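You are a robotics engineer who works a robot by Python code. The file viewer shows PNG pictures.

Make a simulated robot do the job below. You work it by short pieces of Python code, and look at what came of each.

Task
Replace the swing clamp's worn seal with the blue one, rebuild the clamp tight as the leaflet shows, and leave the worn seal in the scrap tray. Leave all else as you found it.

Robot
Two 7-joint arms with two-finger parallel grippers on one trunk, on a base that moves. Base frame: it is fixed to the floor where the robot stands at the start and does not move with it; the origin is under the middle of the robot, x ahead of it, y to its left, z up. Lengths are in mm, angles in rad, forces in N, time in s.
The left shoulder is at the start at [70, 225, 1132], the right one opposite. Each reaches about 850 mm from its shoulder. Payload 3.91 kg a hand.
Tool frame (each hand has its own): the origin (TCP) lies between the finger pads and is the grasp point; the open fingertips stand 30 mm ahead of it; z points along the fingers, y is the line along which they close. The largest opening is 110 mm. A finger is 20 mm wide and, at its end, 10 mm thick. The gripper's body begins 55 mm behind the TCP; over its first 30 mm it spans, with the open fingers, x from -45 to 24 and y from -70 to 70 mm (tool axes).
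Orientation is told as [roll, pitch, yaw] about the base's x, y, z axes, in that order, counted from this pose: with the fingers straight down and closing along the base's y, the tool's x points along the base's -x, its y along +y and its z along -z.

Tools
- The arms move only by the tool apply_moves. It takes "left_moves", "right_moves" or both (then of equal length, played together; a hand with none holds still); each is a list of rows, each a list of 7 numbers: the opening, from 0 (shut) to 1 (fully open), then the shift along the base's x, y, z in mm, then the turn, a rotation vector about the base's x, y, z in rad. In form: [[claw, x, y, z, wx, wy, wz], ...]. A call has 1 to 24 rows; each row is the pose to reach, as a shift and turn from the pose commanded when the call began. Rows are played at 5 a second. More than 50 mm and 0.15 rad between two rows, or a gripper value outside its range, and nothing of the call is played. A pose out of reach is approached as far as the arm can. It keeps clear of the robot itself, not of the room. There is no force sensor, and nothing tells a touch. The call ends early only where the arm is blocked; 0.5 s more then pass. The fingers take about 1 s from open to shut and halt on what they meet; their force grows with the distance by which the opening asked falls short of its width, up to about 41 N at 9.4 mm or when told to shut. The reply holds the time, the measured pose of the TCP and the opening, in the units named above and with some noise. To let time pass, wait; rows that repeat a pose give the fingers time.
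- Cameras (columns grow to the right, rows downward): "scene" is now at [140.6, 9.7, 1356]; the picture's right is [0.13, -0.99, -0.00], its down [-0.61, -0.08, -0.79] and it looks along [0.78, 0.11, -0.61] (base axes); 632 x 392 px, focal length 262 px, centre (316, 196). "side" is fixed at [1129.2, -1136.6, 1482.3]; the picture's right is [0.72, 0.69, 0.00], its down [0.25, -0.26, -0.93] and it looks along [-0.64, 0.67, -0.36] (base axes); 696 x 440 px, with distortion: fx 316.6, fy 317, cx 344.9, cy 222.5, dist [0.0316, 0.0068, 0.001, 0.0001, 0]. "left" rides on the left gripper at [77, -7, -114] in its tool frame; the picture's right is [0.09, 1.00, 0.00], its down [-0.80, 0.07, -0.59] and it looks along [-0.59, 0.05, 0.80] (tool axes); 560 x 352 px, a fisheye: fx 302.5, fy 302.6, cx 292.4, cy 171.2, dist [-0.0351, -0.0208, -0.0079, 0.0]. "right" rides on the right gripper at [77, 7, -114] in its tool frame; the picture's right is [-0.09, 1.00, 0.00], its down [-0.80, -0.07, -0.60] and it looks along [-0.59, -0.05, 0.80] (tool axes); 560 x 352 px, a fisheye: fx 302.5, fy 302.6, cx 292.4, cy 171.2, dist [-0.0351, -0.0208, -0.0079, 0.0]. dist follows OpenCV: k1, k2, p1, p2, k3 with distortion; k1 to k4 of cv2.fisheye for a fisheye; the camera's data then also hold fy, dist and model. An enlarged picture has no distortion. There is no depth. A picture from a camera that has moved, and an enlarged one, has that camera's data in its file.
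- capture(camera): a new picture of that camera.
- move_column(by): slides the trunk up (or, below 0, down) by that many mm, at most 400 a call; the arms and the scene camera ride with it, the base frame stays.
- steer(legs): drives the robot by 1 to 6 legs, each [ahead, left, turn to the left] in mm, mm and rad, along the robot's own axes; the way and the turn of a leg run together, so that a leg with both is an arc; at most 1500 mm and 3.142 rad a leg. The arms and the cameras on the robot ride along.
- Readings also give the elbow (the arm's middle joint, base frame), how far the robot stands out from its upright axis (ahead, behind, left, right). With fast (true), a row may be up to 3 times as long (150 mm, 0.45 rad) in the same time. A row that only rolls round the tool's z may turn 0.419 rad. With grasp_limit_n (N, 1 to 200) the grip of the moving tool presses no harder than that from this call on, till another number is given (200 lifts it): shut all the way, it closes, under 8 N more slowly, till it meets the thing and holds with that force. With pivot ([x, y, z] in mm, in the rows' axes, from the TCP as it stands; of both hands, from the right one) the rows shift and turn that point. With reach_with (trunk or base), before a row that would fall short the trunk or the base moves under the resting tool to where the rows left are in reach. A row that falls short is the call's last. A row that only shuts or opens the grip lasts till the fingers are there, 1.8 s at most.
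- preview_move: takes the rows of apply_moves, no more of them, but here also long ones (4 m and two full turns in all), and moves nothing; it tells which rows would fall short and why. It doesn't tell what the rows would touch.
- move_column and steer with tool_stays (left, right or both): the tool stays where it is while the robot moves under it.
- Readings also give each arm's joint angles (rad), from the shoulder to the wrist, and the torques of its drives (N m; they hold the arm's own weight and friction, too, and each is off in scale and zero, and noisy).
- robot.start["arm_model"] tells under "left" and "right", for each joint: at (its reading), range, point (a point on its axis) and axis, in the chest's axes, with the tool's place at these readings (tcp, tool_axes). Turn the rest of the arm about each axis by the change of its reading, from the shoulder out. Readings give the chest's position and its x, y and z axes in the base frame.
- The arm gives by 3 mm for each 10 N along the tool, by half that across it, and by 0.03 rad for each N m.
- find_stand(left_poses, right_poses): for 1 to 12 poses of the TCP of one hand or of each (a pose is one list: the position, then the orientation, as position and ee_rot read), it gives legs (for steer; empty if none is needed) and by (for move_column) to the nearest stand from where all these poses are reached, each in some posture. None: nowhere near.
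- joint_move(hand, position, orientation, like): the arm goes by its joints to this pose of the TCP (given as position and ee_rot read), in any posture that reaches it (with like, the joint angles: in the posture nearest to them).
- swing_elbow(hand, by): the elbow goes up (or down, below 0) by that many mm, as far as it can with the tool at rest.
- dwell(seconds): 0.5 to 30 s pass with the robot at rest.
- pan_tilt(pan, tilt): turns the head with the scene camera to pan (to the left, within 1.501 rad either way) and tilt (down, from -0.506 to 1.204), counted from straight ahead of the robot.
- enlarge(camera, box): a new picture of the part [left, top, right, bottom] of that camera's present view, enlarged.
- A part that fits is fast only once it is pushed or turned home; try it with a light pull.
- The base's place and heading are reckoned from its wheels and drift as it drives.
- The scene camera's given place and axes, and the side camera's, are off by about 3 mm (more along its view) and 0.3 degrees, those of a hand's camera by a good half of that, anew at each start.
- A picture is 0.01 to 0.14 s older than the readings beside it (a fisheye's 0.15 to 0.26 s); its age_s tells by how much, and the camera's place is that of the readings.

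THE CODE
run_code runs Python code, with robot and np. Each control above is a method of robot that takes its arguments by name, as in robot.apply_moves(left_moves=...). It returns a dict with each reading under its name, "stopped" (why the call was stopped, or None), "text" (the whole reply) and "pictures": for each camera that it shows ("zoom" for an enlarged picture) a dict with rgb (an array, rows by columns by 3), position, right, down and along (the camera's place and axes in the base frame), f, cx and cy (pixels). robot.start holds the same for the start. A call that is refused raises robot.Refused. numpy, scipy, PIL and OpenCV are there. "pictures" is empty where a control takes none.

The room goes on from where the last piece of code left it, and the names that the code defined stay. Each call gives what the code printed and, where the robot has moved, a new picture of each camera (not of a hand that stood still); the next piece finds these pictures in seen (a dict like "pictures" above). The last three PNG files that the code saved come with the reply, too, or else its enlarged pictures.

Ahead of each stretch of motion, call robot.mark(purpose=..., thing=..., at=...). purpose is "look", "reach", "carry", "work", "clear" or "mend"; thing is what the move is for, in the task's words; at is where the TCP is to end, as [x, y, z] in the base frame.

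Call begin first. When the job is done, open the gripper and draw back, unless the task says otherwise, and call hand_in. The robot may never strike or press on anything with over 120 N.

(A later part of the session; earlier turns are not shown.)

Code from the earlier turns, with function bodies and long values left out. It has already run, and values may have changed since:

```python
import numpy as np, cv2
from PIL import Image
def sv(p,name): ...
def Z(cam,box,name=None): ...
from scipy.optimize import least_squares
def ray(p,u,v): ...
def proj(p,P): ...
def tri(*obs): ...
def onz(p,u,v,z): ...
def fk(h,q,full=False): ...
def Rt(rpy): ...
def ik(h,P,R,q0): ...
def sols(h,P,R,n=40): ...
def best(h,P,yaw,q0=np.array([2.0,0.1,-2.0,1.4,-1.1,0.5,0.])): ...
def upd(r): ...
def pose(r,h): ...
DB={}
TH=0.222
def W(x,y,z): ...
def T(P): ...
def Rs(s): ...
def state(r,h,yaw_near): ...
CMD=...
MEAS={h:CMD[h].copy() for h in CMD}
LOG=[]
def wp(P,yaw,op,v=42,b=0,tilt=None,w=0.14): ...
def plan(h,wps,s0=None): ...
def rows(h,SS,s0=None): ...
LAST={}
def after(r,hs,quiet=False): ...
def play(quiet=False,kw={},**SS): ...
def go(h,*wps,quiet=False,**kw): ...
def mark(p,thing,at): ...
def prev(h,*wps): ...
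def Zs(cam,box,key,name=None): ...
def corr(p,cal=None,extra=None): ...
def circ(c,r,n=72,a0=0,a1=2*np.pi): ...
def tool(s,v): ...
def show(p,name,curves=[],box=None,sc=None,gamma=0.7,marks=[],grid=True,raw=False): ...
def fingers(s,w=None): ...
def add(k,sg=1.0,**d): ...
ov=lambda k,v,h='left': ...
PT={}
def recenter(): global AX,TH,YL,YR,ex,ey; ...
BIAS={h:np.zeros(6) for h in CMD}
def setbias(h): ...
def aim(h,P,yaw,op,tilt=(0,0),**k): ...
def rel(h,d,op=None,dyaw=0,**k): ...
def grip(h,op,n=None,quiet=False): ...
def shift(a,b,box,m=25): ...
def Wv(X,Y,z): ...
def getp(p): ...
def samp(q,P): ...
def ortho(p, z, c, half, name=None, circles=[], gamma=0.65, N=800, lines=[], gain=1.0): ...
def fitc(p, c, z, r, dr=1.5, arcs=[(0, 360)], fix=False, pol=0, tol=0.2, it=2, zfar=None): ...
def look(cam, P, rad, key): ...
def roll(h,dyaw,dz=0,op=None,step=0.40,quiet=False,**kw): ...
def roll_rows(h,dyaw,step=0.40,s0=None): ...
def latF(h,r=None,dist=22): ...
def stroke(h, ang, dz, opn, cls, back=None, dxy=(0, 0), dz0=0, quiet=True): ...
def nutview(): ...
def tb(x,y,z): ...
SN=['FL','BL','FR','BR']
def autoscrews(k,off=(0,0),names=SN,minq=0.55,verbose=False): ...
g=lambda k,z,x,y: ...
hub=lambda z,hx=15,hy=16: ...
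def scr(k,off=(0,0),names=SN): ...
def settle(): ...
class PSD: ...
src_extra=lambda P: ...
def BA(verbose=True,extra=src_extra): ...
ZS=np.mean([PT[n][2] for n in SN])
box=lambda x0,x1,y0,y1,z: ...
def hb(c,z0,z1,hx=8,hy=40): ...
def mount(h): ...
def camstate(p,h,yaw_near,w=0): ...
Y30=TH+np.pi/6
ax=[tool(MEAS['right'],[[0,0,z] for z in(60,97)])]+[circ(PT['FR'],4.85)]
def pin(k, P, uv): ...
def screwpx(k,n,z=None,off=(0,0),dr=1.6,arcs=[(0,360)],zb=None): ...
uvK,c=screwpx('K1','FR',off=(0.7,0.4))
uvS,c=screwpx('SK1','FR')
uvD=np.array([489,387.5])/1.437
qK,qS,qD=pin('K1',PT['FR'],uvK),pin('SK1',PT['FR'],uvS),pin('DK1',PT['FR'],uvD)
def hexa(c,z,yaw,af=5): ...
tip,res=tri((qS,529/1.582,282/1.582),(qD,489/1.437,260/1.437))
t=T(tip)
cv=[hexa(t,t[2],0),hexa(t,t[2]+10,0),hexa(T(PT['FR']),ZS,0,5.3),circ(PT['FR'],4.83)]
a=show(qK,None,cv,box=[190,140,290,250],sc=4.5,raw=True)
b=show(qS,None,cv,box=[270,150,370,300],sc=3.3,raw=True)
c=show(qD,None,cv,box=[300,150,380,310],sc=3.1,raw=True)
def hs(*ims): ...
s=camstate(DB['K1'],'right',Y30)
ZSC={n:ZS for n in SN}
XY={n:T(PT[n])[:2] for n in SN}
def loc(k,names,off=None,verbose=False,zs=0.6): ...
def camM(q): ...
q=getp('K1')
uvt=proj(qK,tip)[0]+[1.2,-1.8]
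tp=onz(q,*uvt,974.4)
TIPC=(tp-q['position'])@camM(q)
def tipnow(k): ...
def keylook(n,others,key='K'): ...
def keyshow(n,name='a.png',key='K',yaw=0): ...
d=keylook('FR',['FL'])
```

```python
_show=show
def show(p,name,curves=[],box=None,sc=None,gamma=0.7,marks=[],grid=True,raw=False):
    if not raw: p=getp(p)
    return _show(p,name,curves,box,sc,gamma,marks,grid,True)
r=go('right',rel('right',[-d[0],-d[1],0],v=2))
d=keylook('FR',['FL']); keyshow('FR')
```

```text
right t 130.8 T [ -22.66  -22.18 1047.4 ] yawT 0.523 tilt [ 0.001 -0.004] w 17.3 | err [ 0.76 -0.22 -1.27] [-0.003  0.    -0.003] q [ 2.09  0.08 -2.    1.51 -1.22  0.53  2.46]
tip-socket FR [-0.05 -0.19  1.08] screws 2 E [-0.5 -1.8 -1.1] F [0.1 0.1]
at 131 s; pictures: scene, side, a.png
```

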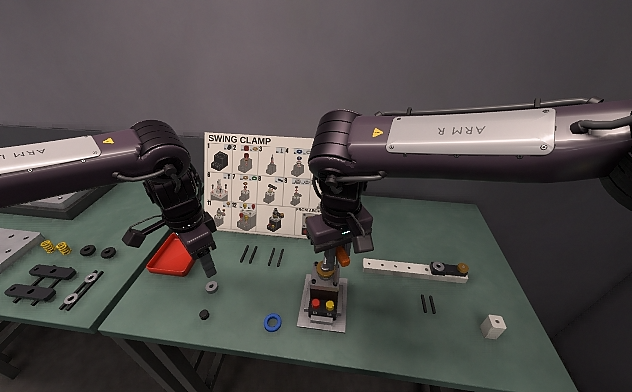

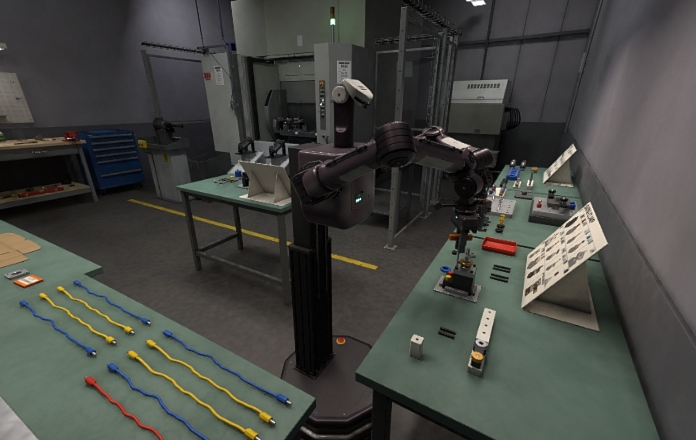

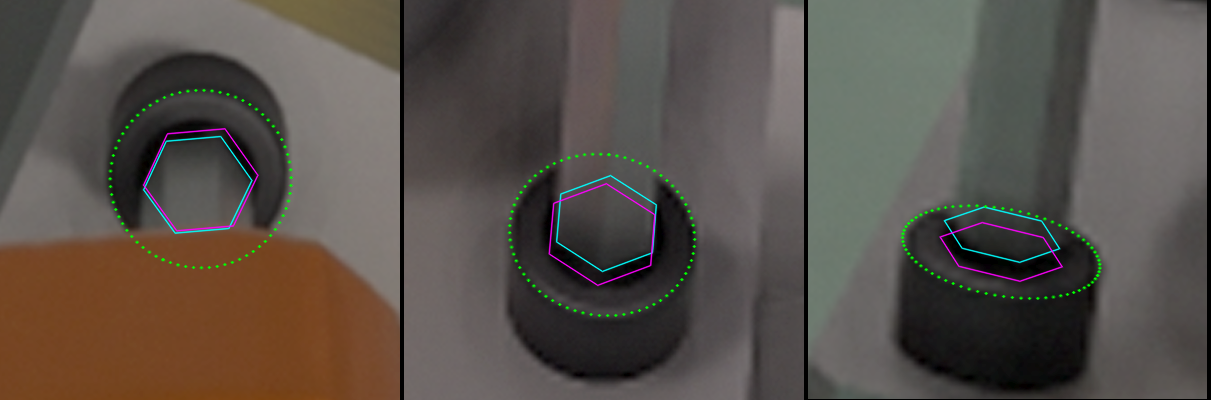

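```python
mark('work','front right cover screw',CMD['right'][:3]-[0,0,5])
HOV={'FR':CMD['right'].copy()}; HOV['FR'][:3]-=tb(*d)    # command that puts the tip on the mouth of the socket
r=go('right',rel('right',[0,0.15,-5.6],v=2.5))
d=keylook('FR',['FL']); keyshow('FR'); print(r['right_joint torques'])
```

```text
right t 132.1 T [ -23.88  -21.7  1045.9 ] yawT 0.523 tilt [ 0.002 -0.005] w 17.3 | err [-0.46  0.11  2.83] [-0.003  0.001 -0.004] q [ 2.09  0.07 -2.    1.51 -1.21  0.53  2.46]
tip-socket FR [-0.12 -0.29 -0.33] screws 2 E [-0.7 -2.  -1.6] F [0.3 0.3]
[12.3, 2.58, 3.93, -2.79, 0.11, -0.01, 0.03]
at 133 s; pictures: scene, side, a.png
```

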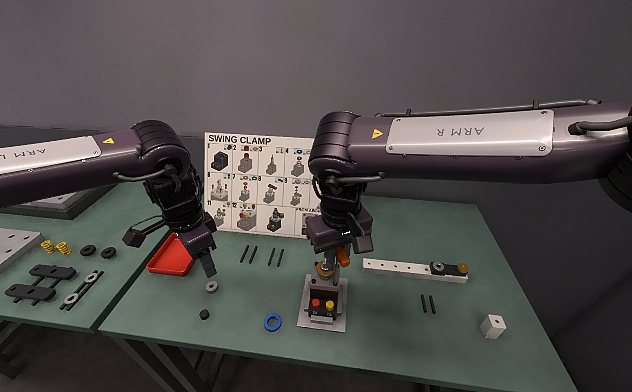

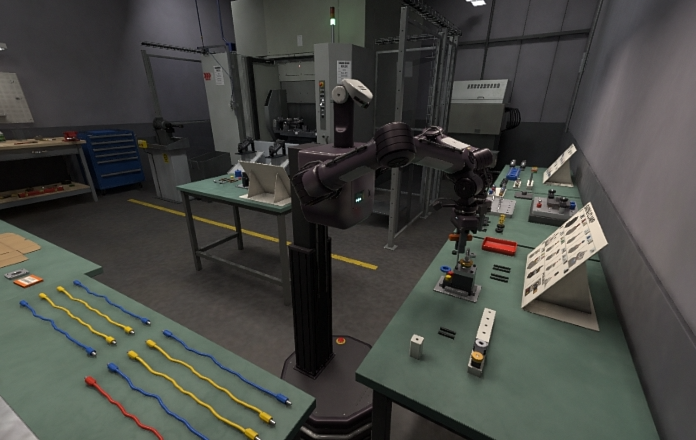

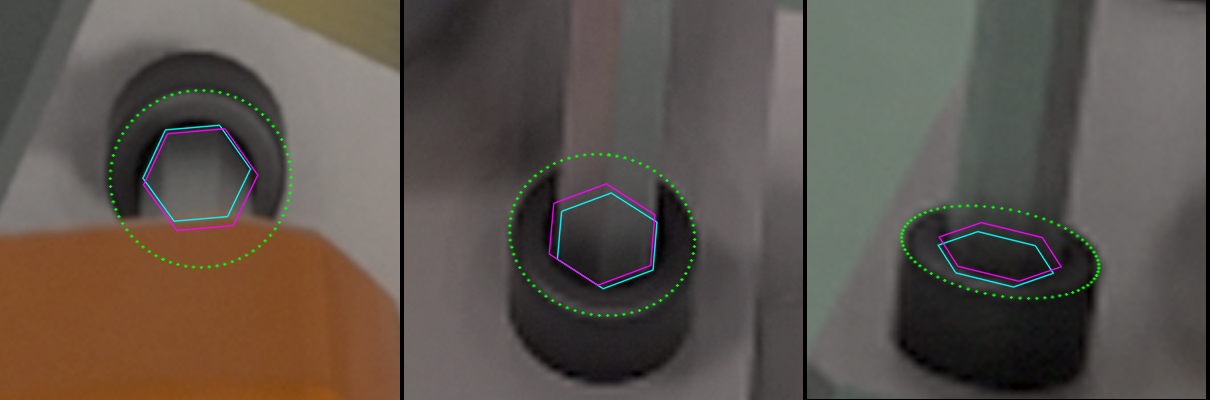

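```python
EOFF=np.array([2.4,-0.5,0.])   # key axis in the tool frame
def keyrow(s0,dyaw,d=(0,0,0)):
    s=s0.copy(); s[3]+=dyaw; s[:3]+=Rs(s0)@EOFF-Rs(s)@EOFF+tb(*d); return s
s0=CMD['right'].copy()
S=np.array([keyrow(s0,0,(0,0.1,2.6)),keyrow(s0,0.05,(0.1,0.5,2.8)),keyrow(s0,-0.05,(0.1,0.7,2.6)),keyrow(s0,0,(0.1,0.5,1.8)),keyrow(s0,0,(0.1,0.4,0))])
r=play(right=S)
d=keylook('FR',['FL']); keyshow('FR'); print(r['right_joint torques'])
```

```text
right t 133.9 T [ -23.5   -21.38 1045.9 ] yawT 0.520 tilt [-0.003 -0.003] w 17.3 | err [-0.18  0.03  2.83] [-0.005 -0.004 -0.002] q [ 2.08  0.07 -2.    1.49 -1.22  0.53  2.46]
tip-socket FR [ 0.02 -0.13 -0.82] screws 2 E [-1.2 -1.1 -0.9] F [0.7 1.6]
[12.44, 1.51, 4.4, -3.48, 0.43, -0.02, -0.05]
at 134 s; pictures: scene, side, a.png
```

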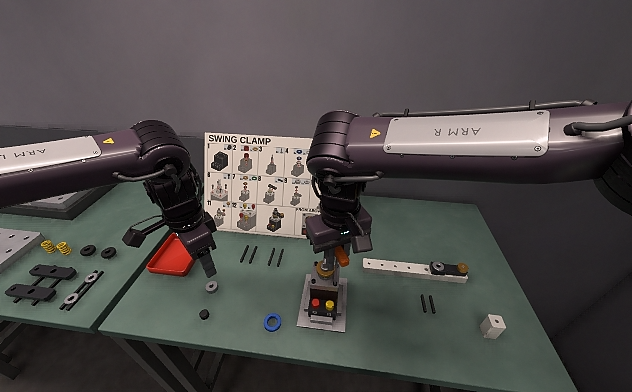

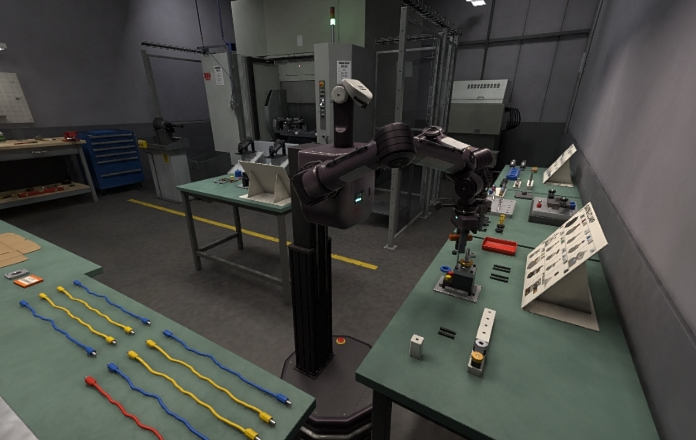

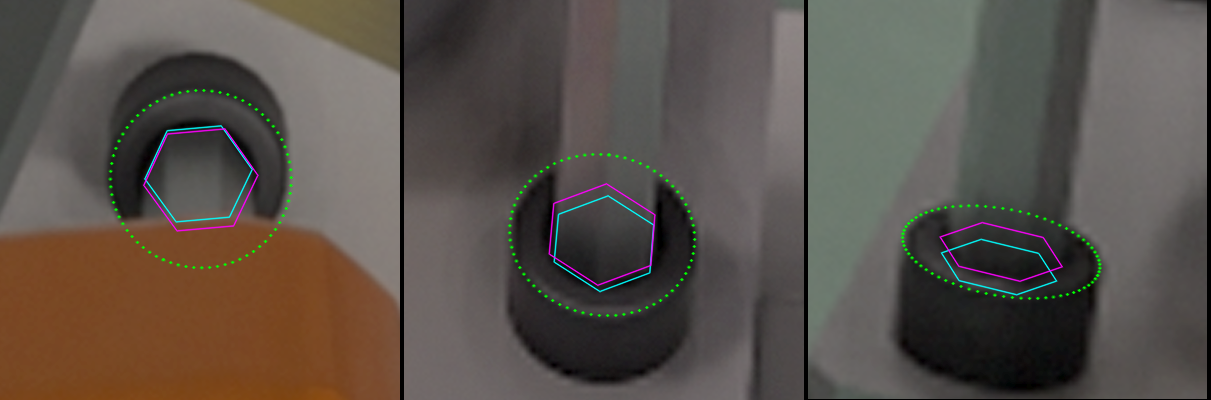

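```python
def closeup(P,key='Kc',half=8,gamma=0.5,cams=('right','scene','side'),cv=[]):
    ims=[]
    for cam in cams:
        look(cam,P,18,key+cam); q=getp(key+cam); uv=proj(q,P)[0]; h=half*q['f']/np.linalg.norm(P-q['position'])
        ims.append(show(key+cam,None,cv,box=[uv[0]-h,uv[1]-h,uv[0]+h,uv[1]+h],sc=220/h,grid=False,gamma=gamma))
    return hs(*ims)
o=closeup(W(*XY['FR'],ZS+1)); Image.fromarray(np.clip(o*1.4,0,255).astype(np.uint8)).save('a.png')
ims=[]
for k,n in[('L3','FL'),('L3','BL'),('L1','FR'),('K1','FL')]:
    q=getp(k);P=W(*XY[n],ZS); uv=proj(q,P)[0]; h=7*q['f']/np.linalg.norm(P-q['position']); ims.append(show(k,None,[],box=[uv[0]-h,uv[1]-h,uv[0]+h,uv[1]+h],sc=160/h,grid=False,gamma=0.45))
Image.fromarray(hs(*ims)).save('b.png')
for l in LOG[-12:]: print(l[2]['t'],l[2]['right_joint torques'],l[1]['right'][2],l[0]['right'][2].round(1))
```

```text
124.1 [12.49, -3.42, 5.79, -1.59, 0.02, -0.04, 0.0] 957.5 956.7
124.6 [12.51, -3.29, 5.83, -1.47, -0.03, -0.05, -0.01] 957.5 956.7
127.9 [15.01, 3.06, 5.12, -3.91, 0.06, -0.02, -0.04] 1067.6 1067.7
128.4 [14.9, 3.52, 4.87, -3.87, 0.01, -0.03, -0.03] 1068.4 1067.7
129.8 [15.14, 3.31, 4.69, -3.98, 0.02, 0.0, -0.03] 1048.1 1048.7
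130.3 [14.89, 3.29, 4.88, -3.89, -0.01, 0.02, -0.01] 1047.0 1048.7
130.8 [15.37, 3.35, 5.11, -3.84, -0.04, 0.0, 0.03] 1047.4 1048.7
131.3 [14.99, 2.72, 4.92, -4.07, 0.02, -0.02, 0.0] 1047.4 1048.7
132.1 [12.3, 2.58, 3.93, -2.79, 0.11, -0.01, 0.03] 1045.9 1043.1
132.6 [12.99, 2.11, 3.97, -3.06, 0.12, -0.06, 0.01] 1045.9 1043.1
133.9 [12.44, 1.51, 4.4, -3.48, 0.43, -0.02, -0.05] 1045.9 1043.1
134.4 [12.7, 1.84, 4.28, -3.29, 0.53, -0.12, -0.02] 1045.9 1043.1
at 134 s; pictures: a.png, b.png
```

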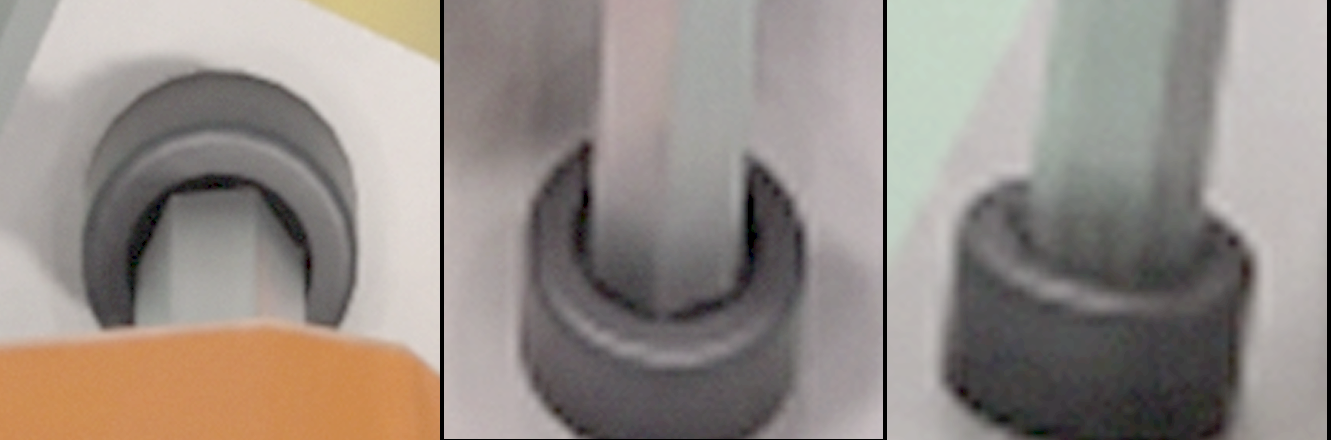

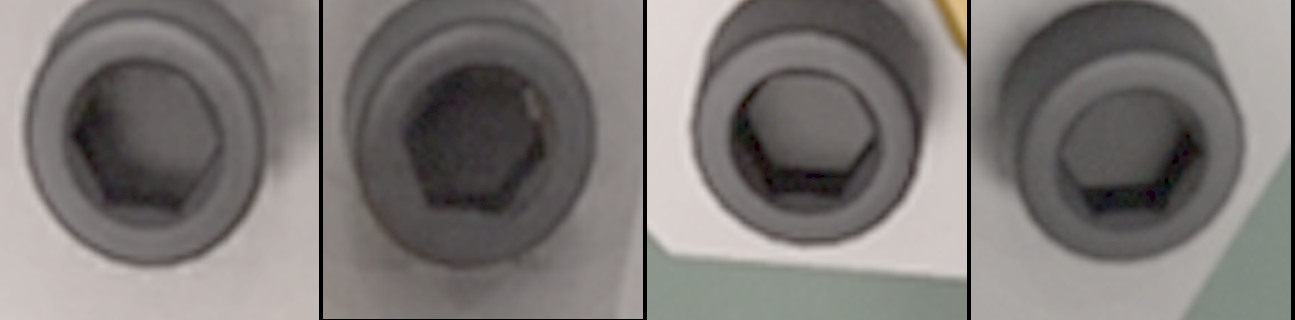

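```python
def keyturn(dyaw,dz=0,step=0.4,d=(0,0),quiet=False):
    s0=CMD['right'].copy(); n=int(np.ceil(abs(dyaw)/step-1e-6))
    S=np.array([keyrow(s0,dyaw*f,(d[0]*f,d[1]*f,dz*f)) for f in np.arange(1,n+1)/n])
    return play(quiet=quiet,kw=dict(fast=True) if abs(dyaw)/n>0.15 else {},right=S)
r=keyturn(0.3,0,step=0.05,d=(0,-0.2)); print(r['right_joint torques'])
d=keylook('FR',['FL'])
o=closeup(W(*XY['FR'],ZS+1)); Image.fromarray(np.clip(o*1.4,0,255).astype(np.uint8)).save('a.png')
```

```text
right t 135.8 T [ -23.61  -20.53 1046.1 ] yawT 0.819 tilt [-0.002 -0.005] w 17.3 | err [0.28 0.62 3.03] [-0.006 -0.003 -0.004] q [ 2.11  0.05 -2.04  1.51 -1.17  0.56  2.19]
[12.17, 1.73, 3.66, -2.8, 0.33, -0.05, -0.01]
tip-socket FR [-0.01 -0.01 -1.  ] screws 2 E [ 0.6 -1.  -0.6] F [0.2 1.2]
at 136 s; pictures: scene, right, side, a.png
```

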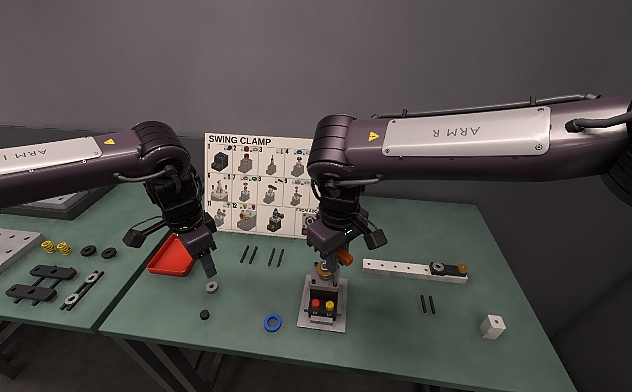

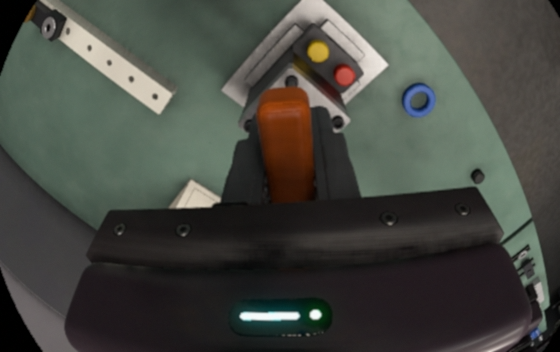

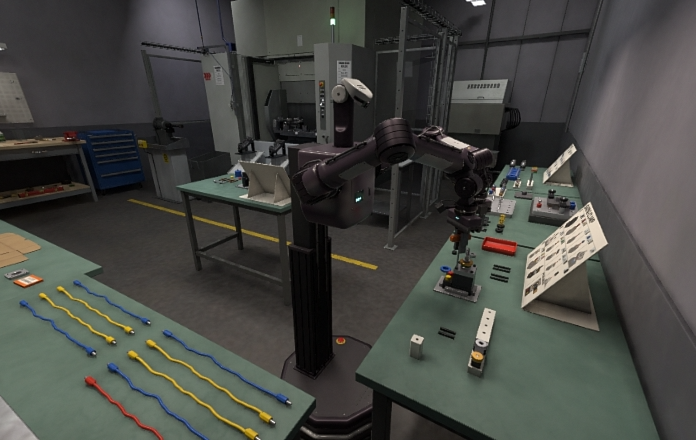

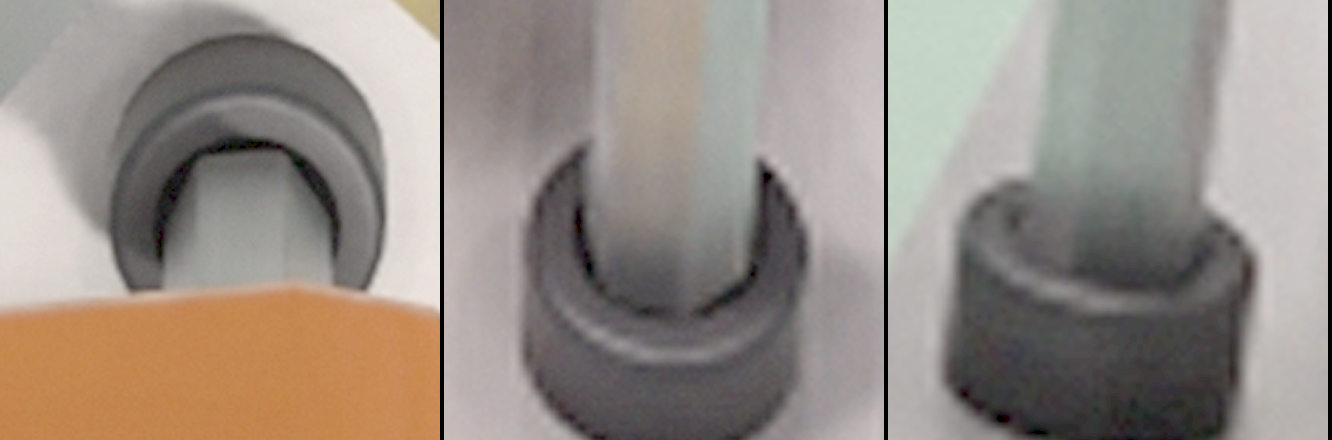

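```python
for i in range(4):
    r=keyturn(0.22,0,step=0.055,quiet=True); print(round(MEAS['right'][3]-TH,2),MEAS['right'][2],MEAS['right'][6],r['right_joint torques'],latF('right',dist=94))
    if MEAS['right'][2]<1044.2 or abs(r['right_joint torques'][6])>0.15: break
d=keylook('FR',['BR','FL'])
o=closeup(W(*XY['FR'],ZS+1)); Image.fromarray(np.clip(o*1.4,0,255).astype(np.uint8)).save('a.png')
```

```text
1.04 1043.4 17.3 [14.11, 3.3, 5.2, -4.09, 0.15, 0.15, 0.04] [-0.5  0.5]
tip-socket FR [-0.37  0.17 -2.52] screws 2 E [-0.2 -1.3 -1.1] F [-0.8  0.6]
at 138 s; pictures: scene, right, side, a.png
```

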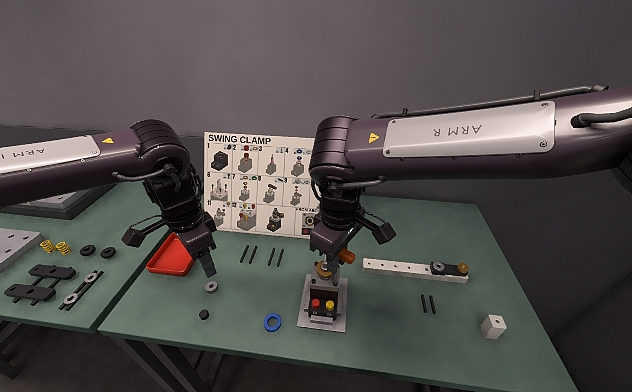

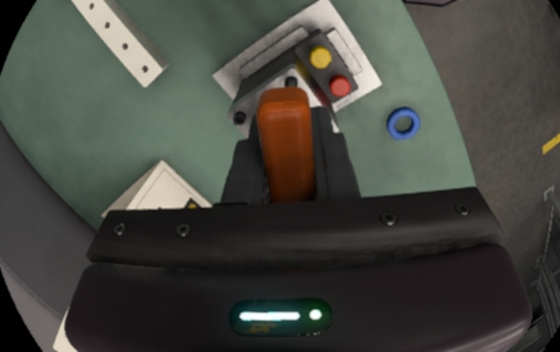

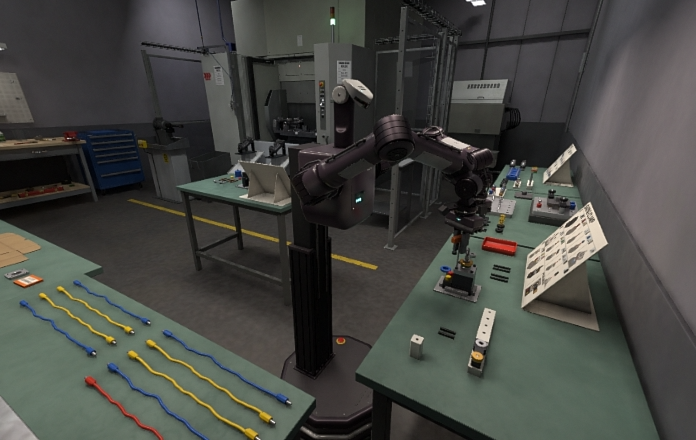

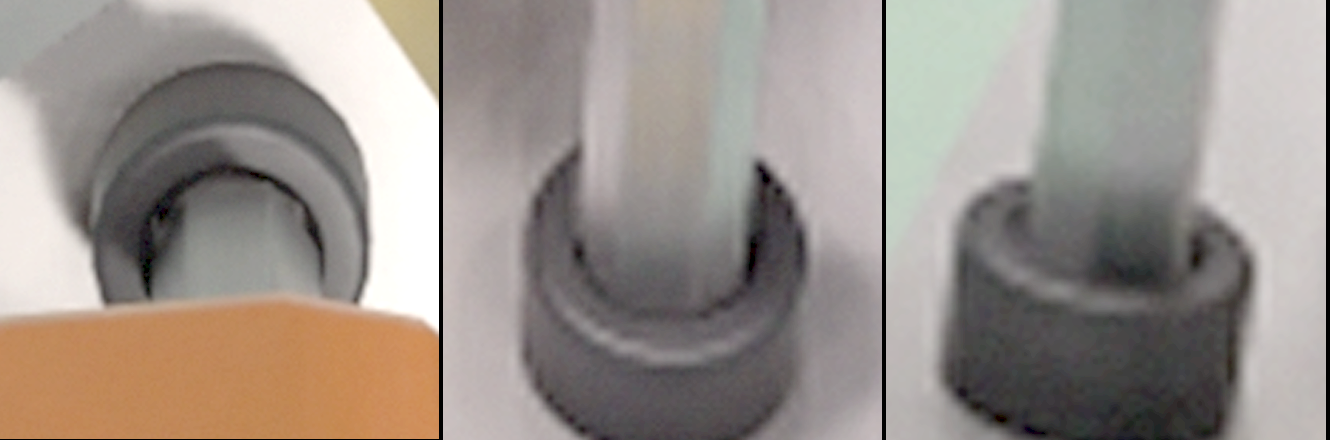

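```python
r=keyturn(0.12,-1.6,step=0.06,quiet=True); print(round(MEAS['right'][3]-TH,3),round(CMD['right'][3]-TH,3),MEAS['right'][2],MEAS['right'][6],r['right_joint torques'],latF('right',dist=94))
for i in range(3):
    r=keyturn(0.14,0,step=0.07,quiet=True); print(round(MEAS['right'][3]-TH,3),round(CMD['right'][3]-TH,3),MEAS['right'][2],MEAS['right'][6],r['right_joint torques'],latF('right',dist=94))
    if abs(r['right_joint torques'][6])>1.5 or MEAS['right'][6]>22: break
d=keylook('FR',['BR'])
o=closeup(W(*XY['FR'],ZS+1)); Image.fromarray(np.clip(o*1.4,0,255).astype(np.uint8)).save('a.png')
```

```text
1.168 1.166 1044.1 17.3 [14.29, 2.62, 4.94, -3.94, 0.55, 0.26, -0.02] [-0.8  1.8]
1.3 1.306 1044.1 17.3 [13.28, 2.08, 4.1, -3.38, 0.19, 0.3, -0.08] [-1.   0.7]
1.443 1.446 1044.0 17.3 [12.86, 3.14, 4.06, -3.51, 0.25, 0.1, -0.07] [-0.3  0.8]
1.583 1.586 1043.2 17.3 [11.82, 2.83, 4.25, -3.56, 0.37, 0.44, -0.05] [-1.5  1.3]
tip-socket FR [-0.39  0.07 -3.21] screws 2 E [-1.3 -0.5 -0.8] F [-1.2  1.1]
at 142 s; pictures: scene, right, side, a.png
```

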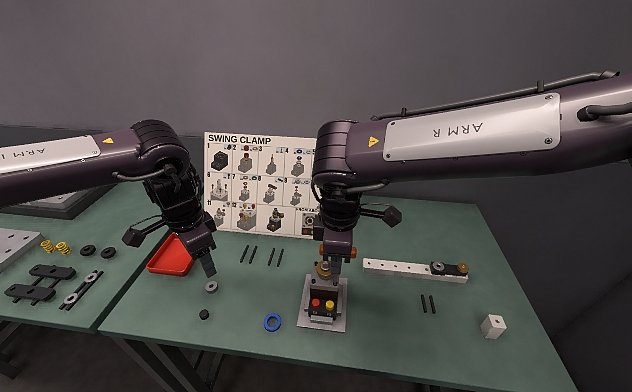

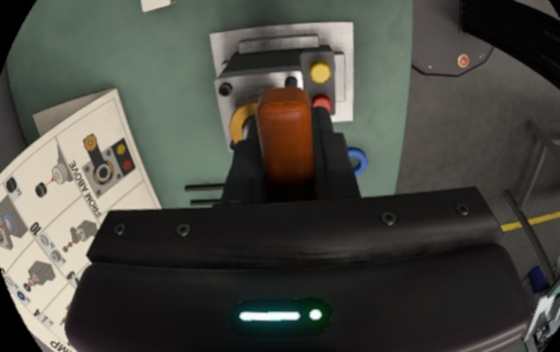

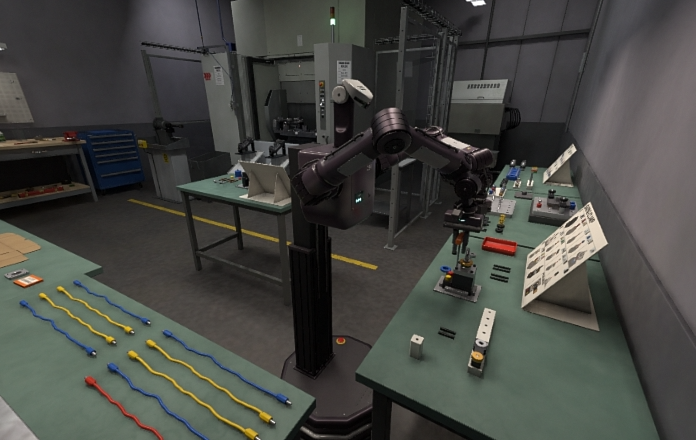

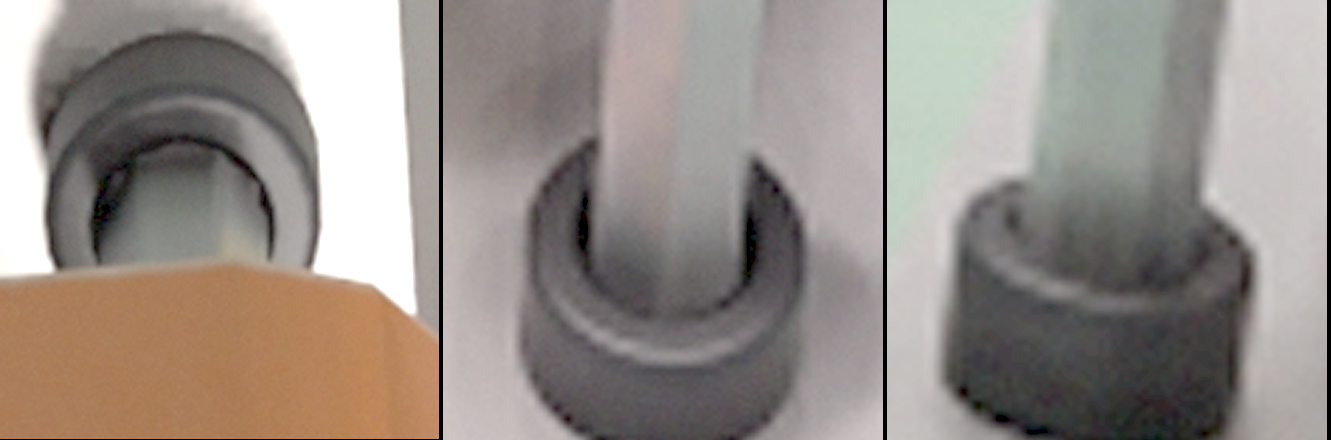

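```python
def kstat(r): print('t',r['t'],'yaw %.3f/%.3f'%(MEAS['right'][3]-TH,CMD['right'][3]-TH),'dz %.1f'%(MEAS['right'][2]-CMD['right'][2]),'w',MEAS['right'][6],r['right_joint torques'],'F',latF('right',dist=94),'q7',r['right_joint angles'][6],'e',(MEAS['right']-CMD['right'])[4:6].round(3))
r=keyturn(1.6,0.4,d=(0.2,-0.2),quiet=True); kstat(r)
r=keyturn(1.3,0.2,quiet=True); kstat(r)
r=keyturn(TH+5.75-CMD['right'][3],0.2,quiet=True); kstat(r)
ZSC['FR']=ZS+0.72
d=keylook('FR',['FL']); keyshow('FR',yaw=CMD['right'][3]-TH-np.pi/6)
```

```text
t 142.8 yaw 3.187/3.186 dz 2.3 w 17.3 [11.52, 2.95, 3.33, -3.47, 0.08, 0.55, -0.02] F [-2.   0.1] q7 0.052 e [ 0.001 -0.006]
t 144.1 yaw 4.489/4.486 dz 1.8 w 17.3 [12.02, 3.58, 2.24, -3.78, -0.21, 0.37, -0.03] F [-1.2 -0.9] q7 -1.25 e [ 0.004 -0.001]
t 145.4 yaw 5.751/5.750 dz 2.4 w 17.3 [11.67, 3.36, 2.61, -4.53, 0.18, 0.24, -0.05] F [-0.9  0.5] q7 -2.48 e [ 0.002 -0.001]
tip-socket FR [ 2.38 -1.88 -1.97] screws 2 E [ 2.  -2.5 -0.2] F [-0.7  0.3]
at 146 s; pictures: scene, right, side, a.png
```

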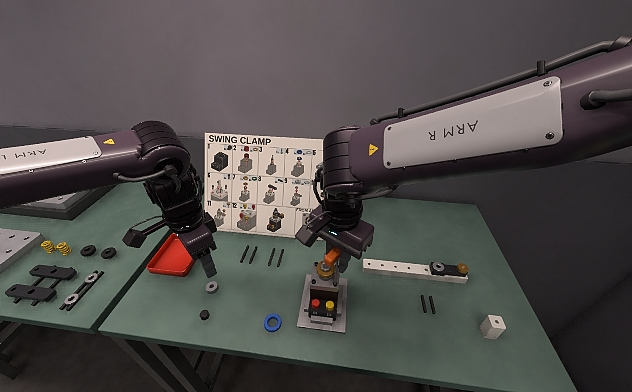

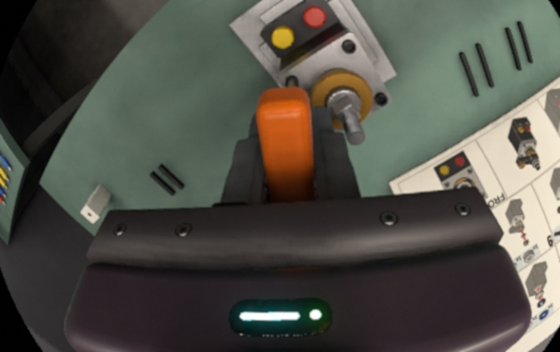

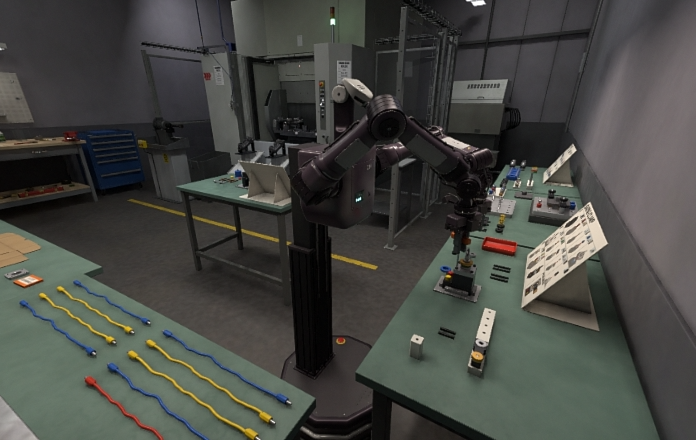

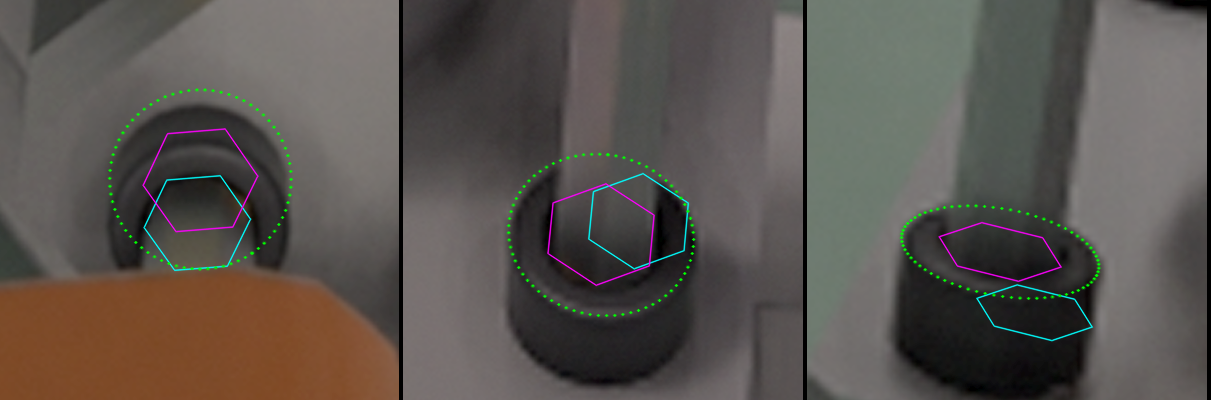

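```python
def loc(k,names,tgt=None,verbose=False,zs=0.6):
    p=DB[k]; p.pop('E',None); q0=getp(k); obs=[]; cam=T(q0['position'])[:2]
    def arcs(n):
        if n!=tgt: return [(0,360)]
        v=cam-XY[n]; a=np.degrees(np.arctan2(v[1],v[0])); return [(a-115,a+115)]
    best_=None
    for n in names:
        for o in[(0,0),(1.5,0),(-1.5,0),(0,1.5),(0,-1.5),(1.5,1.5),(-1.5,-1.5),(1.5,-1.5),(-1.5,1.5)]:
            c=fitc(k,XY[n]+o,ZSC[n],4.83,dr=1.2,zfar=ZSC[n]-6,pol=1,fix=True,arcs=arcs(n))
            if best_ is None or c[3]>best_[3]: best_=c; off=c[:2]-XY[n]
            if c[3]>0.85: break
        if best_[3]>0.75: break
    for n in names:
        c=fitc(k,XY[n]+off,ZSC[n],4.83,dr=0.8,zfar=ZSC[n]-6,pol=1,fix=True,arcs=arcs(n))
        if verbose: print(n,c)
        if c[3]>0.55: obs.append((W(*XY[n],ZSC[n]),proj(q0,W(c[0],c[1],ZSC[n]))[0],0.07/c[3]**2*p['f']/230))
    if not obs: print('loc: no screw found'); return 0
    def f(e):
        q=corr(p,None,e); return np.r_[np.concatenate([(proj(q,P)[0]-uv)/s for P,uv,s in obs]),e/[1.5,1.5,zs*1.5,.0015,.0015,.004]]
    s=least_squares(f,np.zeros(6),x_scale=[1,1,1,.001,.001,.001]); p['E']=s.x; p['cost']=2*s.cost
    return len(obs)
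def keylook(n,others,key='K',verbose=False):
    settle(); look('right',W(*(XY[n]*0.5),ZS),55,key); m=loc(key,others+[n],n,verbose); t=tipnow(key)
    d=np.r_[t[:2]-XY[n],t[2]-ZSC[n]]; print('  tip-socket',n,d.round(2),'screws',m,'cost %.1f'%DB[key].get('cost',-1),'E',DB[key]['E'][:3].round(1)); return d
def keyback(yaw,up=5.6,d=(0,0),dz=0):
    s0=CMD['right'].copy(); s1=keyrow(s0,0,(0,0,up*0.55)); s2=keyrow(s0,0,(0,0,up+1)); dy=TH+yaw-s0[3]; n=int(np.ceil(abs(dy)/0.42))
    S=[s1,s2]+[keyrow(s2,dy*f,(d[0]*f,d[1]*f,(dz-1)*f**3)) for f in np.arange(1,n+1)/n]
    return play(quiet=True,kw=dict(fast=True),right=np.array(S))
YS,YE=0.28,5.75
r=keyback(YS,up=6.6); kstat(r)
d=keylook('FR',['FL'],verbose=True); keyshow('FR',yaw=YS-np.pi/6)
```

```text
t 149.5 yaw 0.284/0.280 dz 0.1 w 17.3 [14.01, 1.78, 4.64, -3.3, -0.13, 0.32, -0.05] F [-1.2 -0.2] q7 2.683 e [ 0.003 -0.002]
FL [-23.774  25.54    4.83    0.975]
FR [-23.853 -23.151   4.83    0.883]
  tip-socket FR [ 0.4  -0.26  1.56] screws 2 cost 8.0 E [ 0.7 -0.6 -2.2]
at 150 s; pictures: scene, right, side, a.png
```

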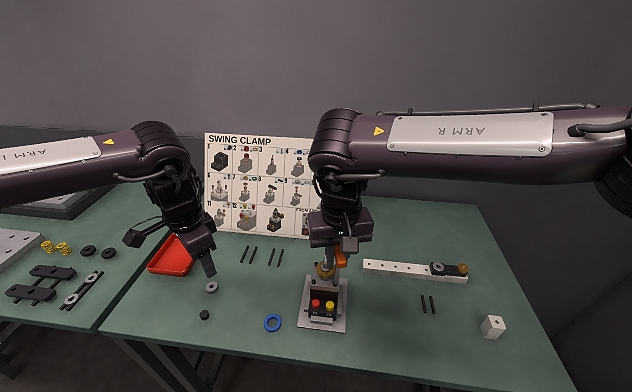

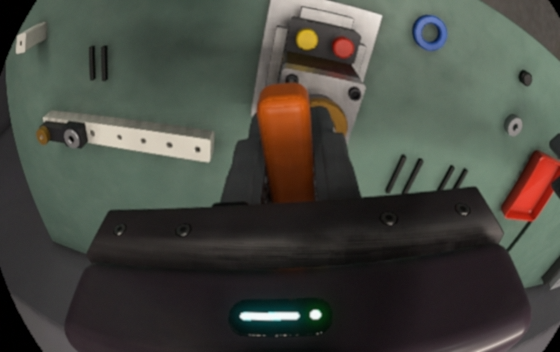

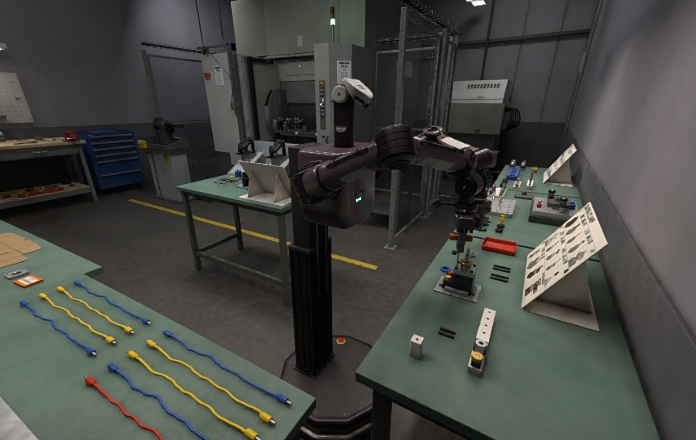

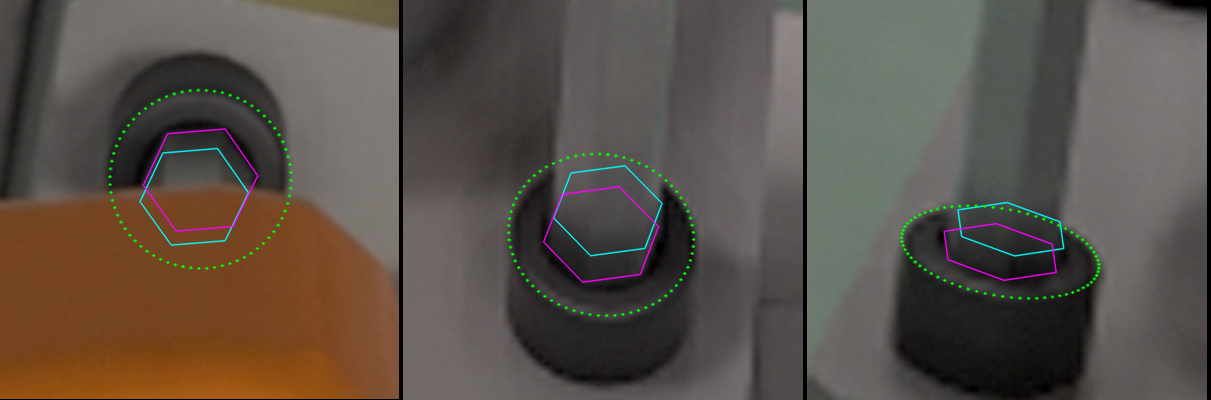

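```python
look('side',MEAS['right'][:3]-[0,0,35],75,'td2'); look('scene',MEAS['right'][:3]-[0,0,35],75,'ts2')
s=MEAS['right']
def hbox(s,x0=2.4,z0=-24.5,z1=-8,zt=94): return [tool(s,[[x0+a*36,b*8.6,z] for a,b in[(1,1),(1,-1),(-1,-1),(-1,1),(1,1)]]) for z in(z0,z1)]+[tool(s,[[x0,-0.5,z1],[x0,-0.5,zt]])]
a=show('td2',None,hbox(s)+fingers(s),box=[230,0,480,440],sc=2); b=show('ts2',None,hbox(s)+fingers(s),box=[200,0,440,392],sc=2.24); Image.fromarray(hs(a,b)).save('a.png')
def tocam(k,f=1500,c=(-0.02,-0.2),N=500):
    p=DB[k]; u=(np.arange(N)-N/2)/f+c[0]; v=(np.arange(N)-N/2)/f+c[1]; U,V=np.meshgrid(u*p['f']+p['cx']-0.5,v*p['f']+p['cy']-0.5)
    return (255*(cv2.remap(p['rgb'],U.astype(np.float32),V.astype(np.float32),cv2.INTER_CUBIC)/255.)**0.6).astype(np.uint8)
Image.fromarray(hs(tocam('K1'),tocam('K'))).save('b.png')
o=closeup(W(*XY['FR'],ZS+1)); Image.fromarray(np.clip(o*1.4,0,255).astype(np.uint8)).save('c.png')
```

```text
at 150 s; pictures: a.png, b.png, c.png
```

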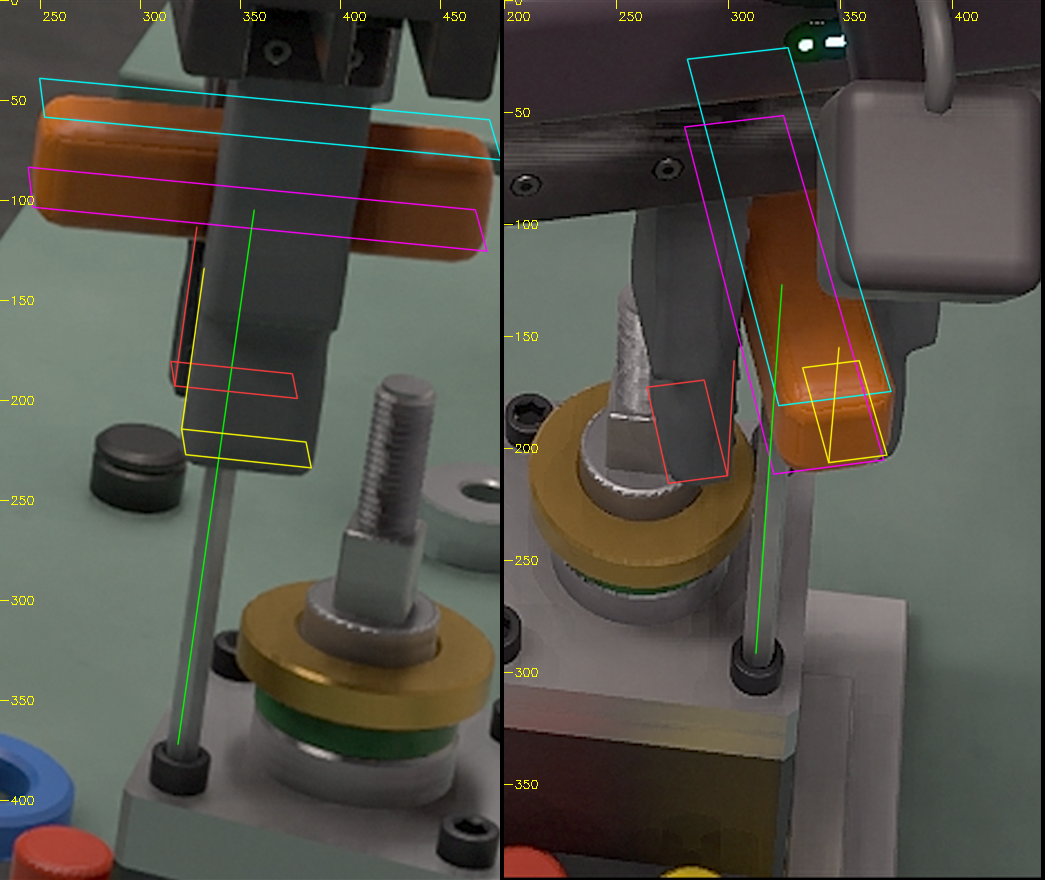

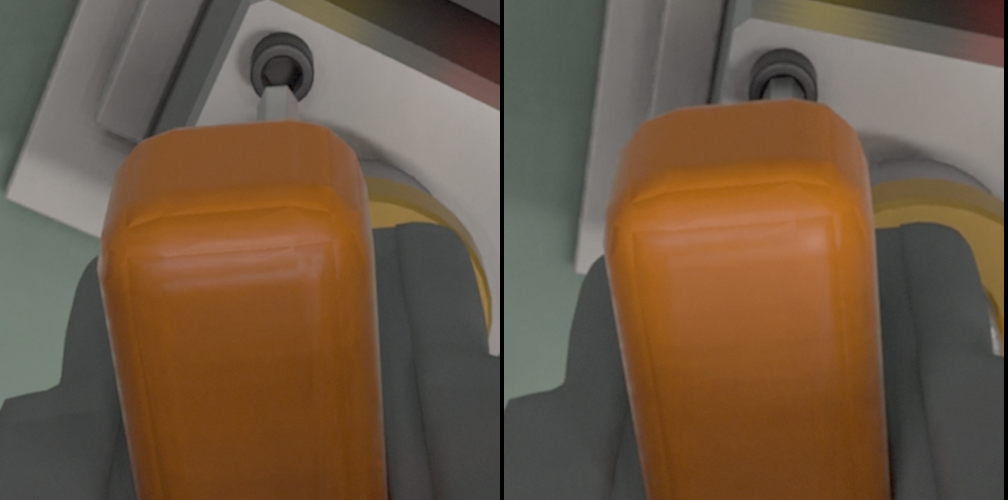

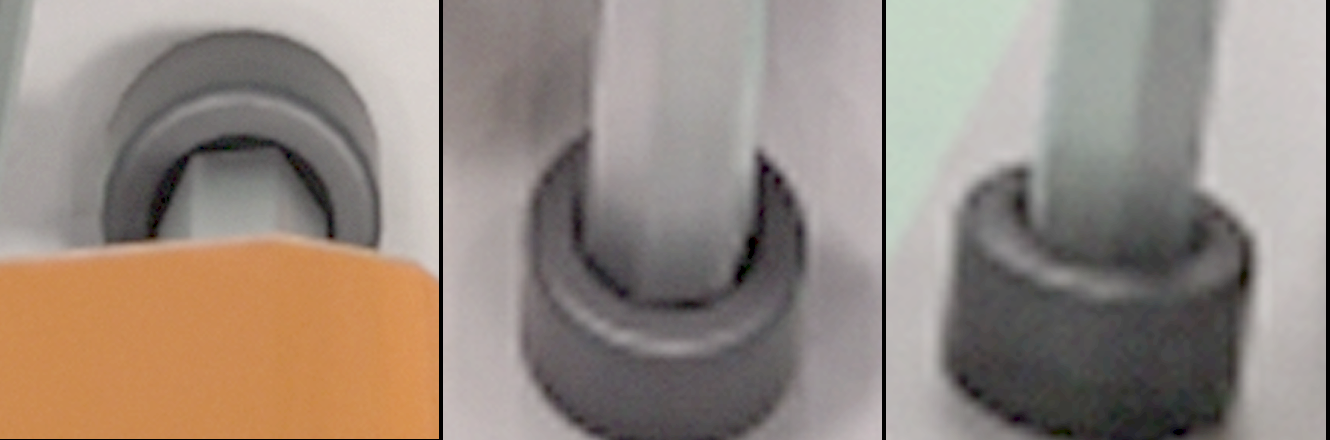

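```python
mp,mR=mount('right'); ZCAM=mR.T@np.array([0,0,1.])
TIPC0=TIPC.copy(); TIPC=TIPC0+2.5*ZCAM
def keystroke(down,d=(0,0),ye=None,sweep=0.36,rise=0.83,sgn=1,step=0.42):
    ye=YE if ye is None else ye
    s0=CMD['right'].copy(); S=[]
    if np.hypot(*d)>0.08: S.append(keyrow(s0,0,(d[0],d[1],0)))
    S+=[keyrow(s0,0,(d[0],d[1],-down*0.55)),keyrow(s0,sgn*0.03,(d[0],d[1],-down))]
    S+=[keyrow(s0,sgn*sweep*f,(d[0],d[1],-down)) for f in(0.35,0.67,1.0)]
    s1=S[-1]; dy=TH+ye-s1[3]; n=int(np.ceil(abs(dy)/step))
    S+=[keyrow(s1,dy*f,(0,0,rise*f)) for f in np.arange(1,n+1)/n]
    return play(quiet=True,kw=dict(fast=True),right=np.array(S))
r=keystroke(3.6); kstat(r)
settle(); look('right',W(*(XY['FR']*0.5),ZS),55,'Ka')
s0=CMD['right'].copy()
r=play(quiet=True,right=np.array([keyrow(s0,-0.05,(0,0,1.5)),keyrow(s0,-0.07,(0,0,3.2)),keyrow(s0,-0.07,(0,0,5)),keyrow(s0,-0.07,(0,0,7))])); kstat(r)
settle(); kstat(LAST['r']); look('right',W(*(XY['FR']*0.5),ZS),55,'Kb')
Image.fromarray(hs(tocam('K'),tocam('Ka'),tocam('Kb'))[:350]).save('b.png')
o=closeup(W(*XY['FR'],ZS+1)); Image.fromarray(np.clip(o*1.4,0,255).astype(np.uint8)).save('c.png')
```

```text
t 154.0 yaw 5.754/5.750 dz 2.6 w 17.3 [12.0, 4.31, 2.38, -3.55, 0.01, 0.18, -0.03] F [-0.6 -0.1] q7 -2.473 e [ 0.    -0.002]
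t 155.5 yaw 5.683/5.680 dz 0.7 w 17.3 [14.15, 5.24, 2.69, -5.49, -0.01, 0.06, -0.04] F [-0.2 -0.1] q7 -2.417 e [-0.003  0.005]
t 156.0 yaw 5.683/5.680 dz 0.9 w 17.3 [14.0, 4.99, 2.88, -5.71, 0.02, -0.05, 0.0] F [0.2 0.1] q7 -2.417 e [-0.003  0.005]
at 156 s; pictures: scene, right, side, b.png, c.png
```

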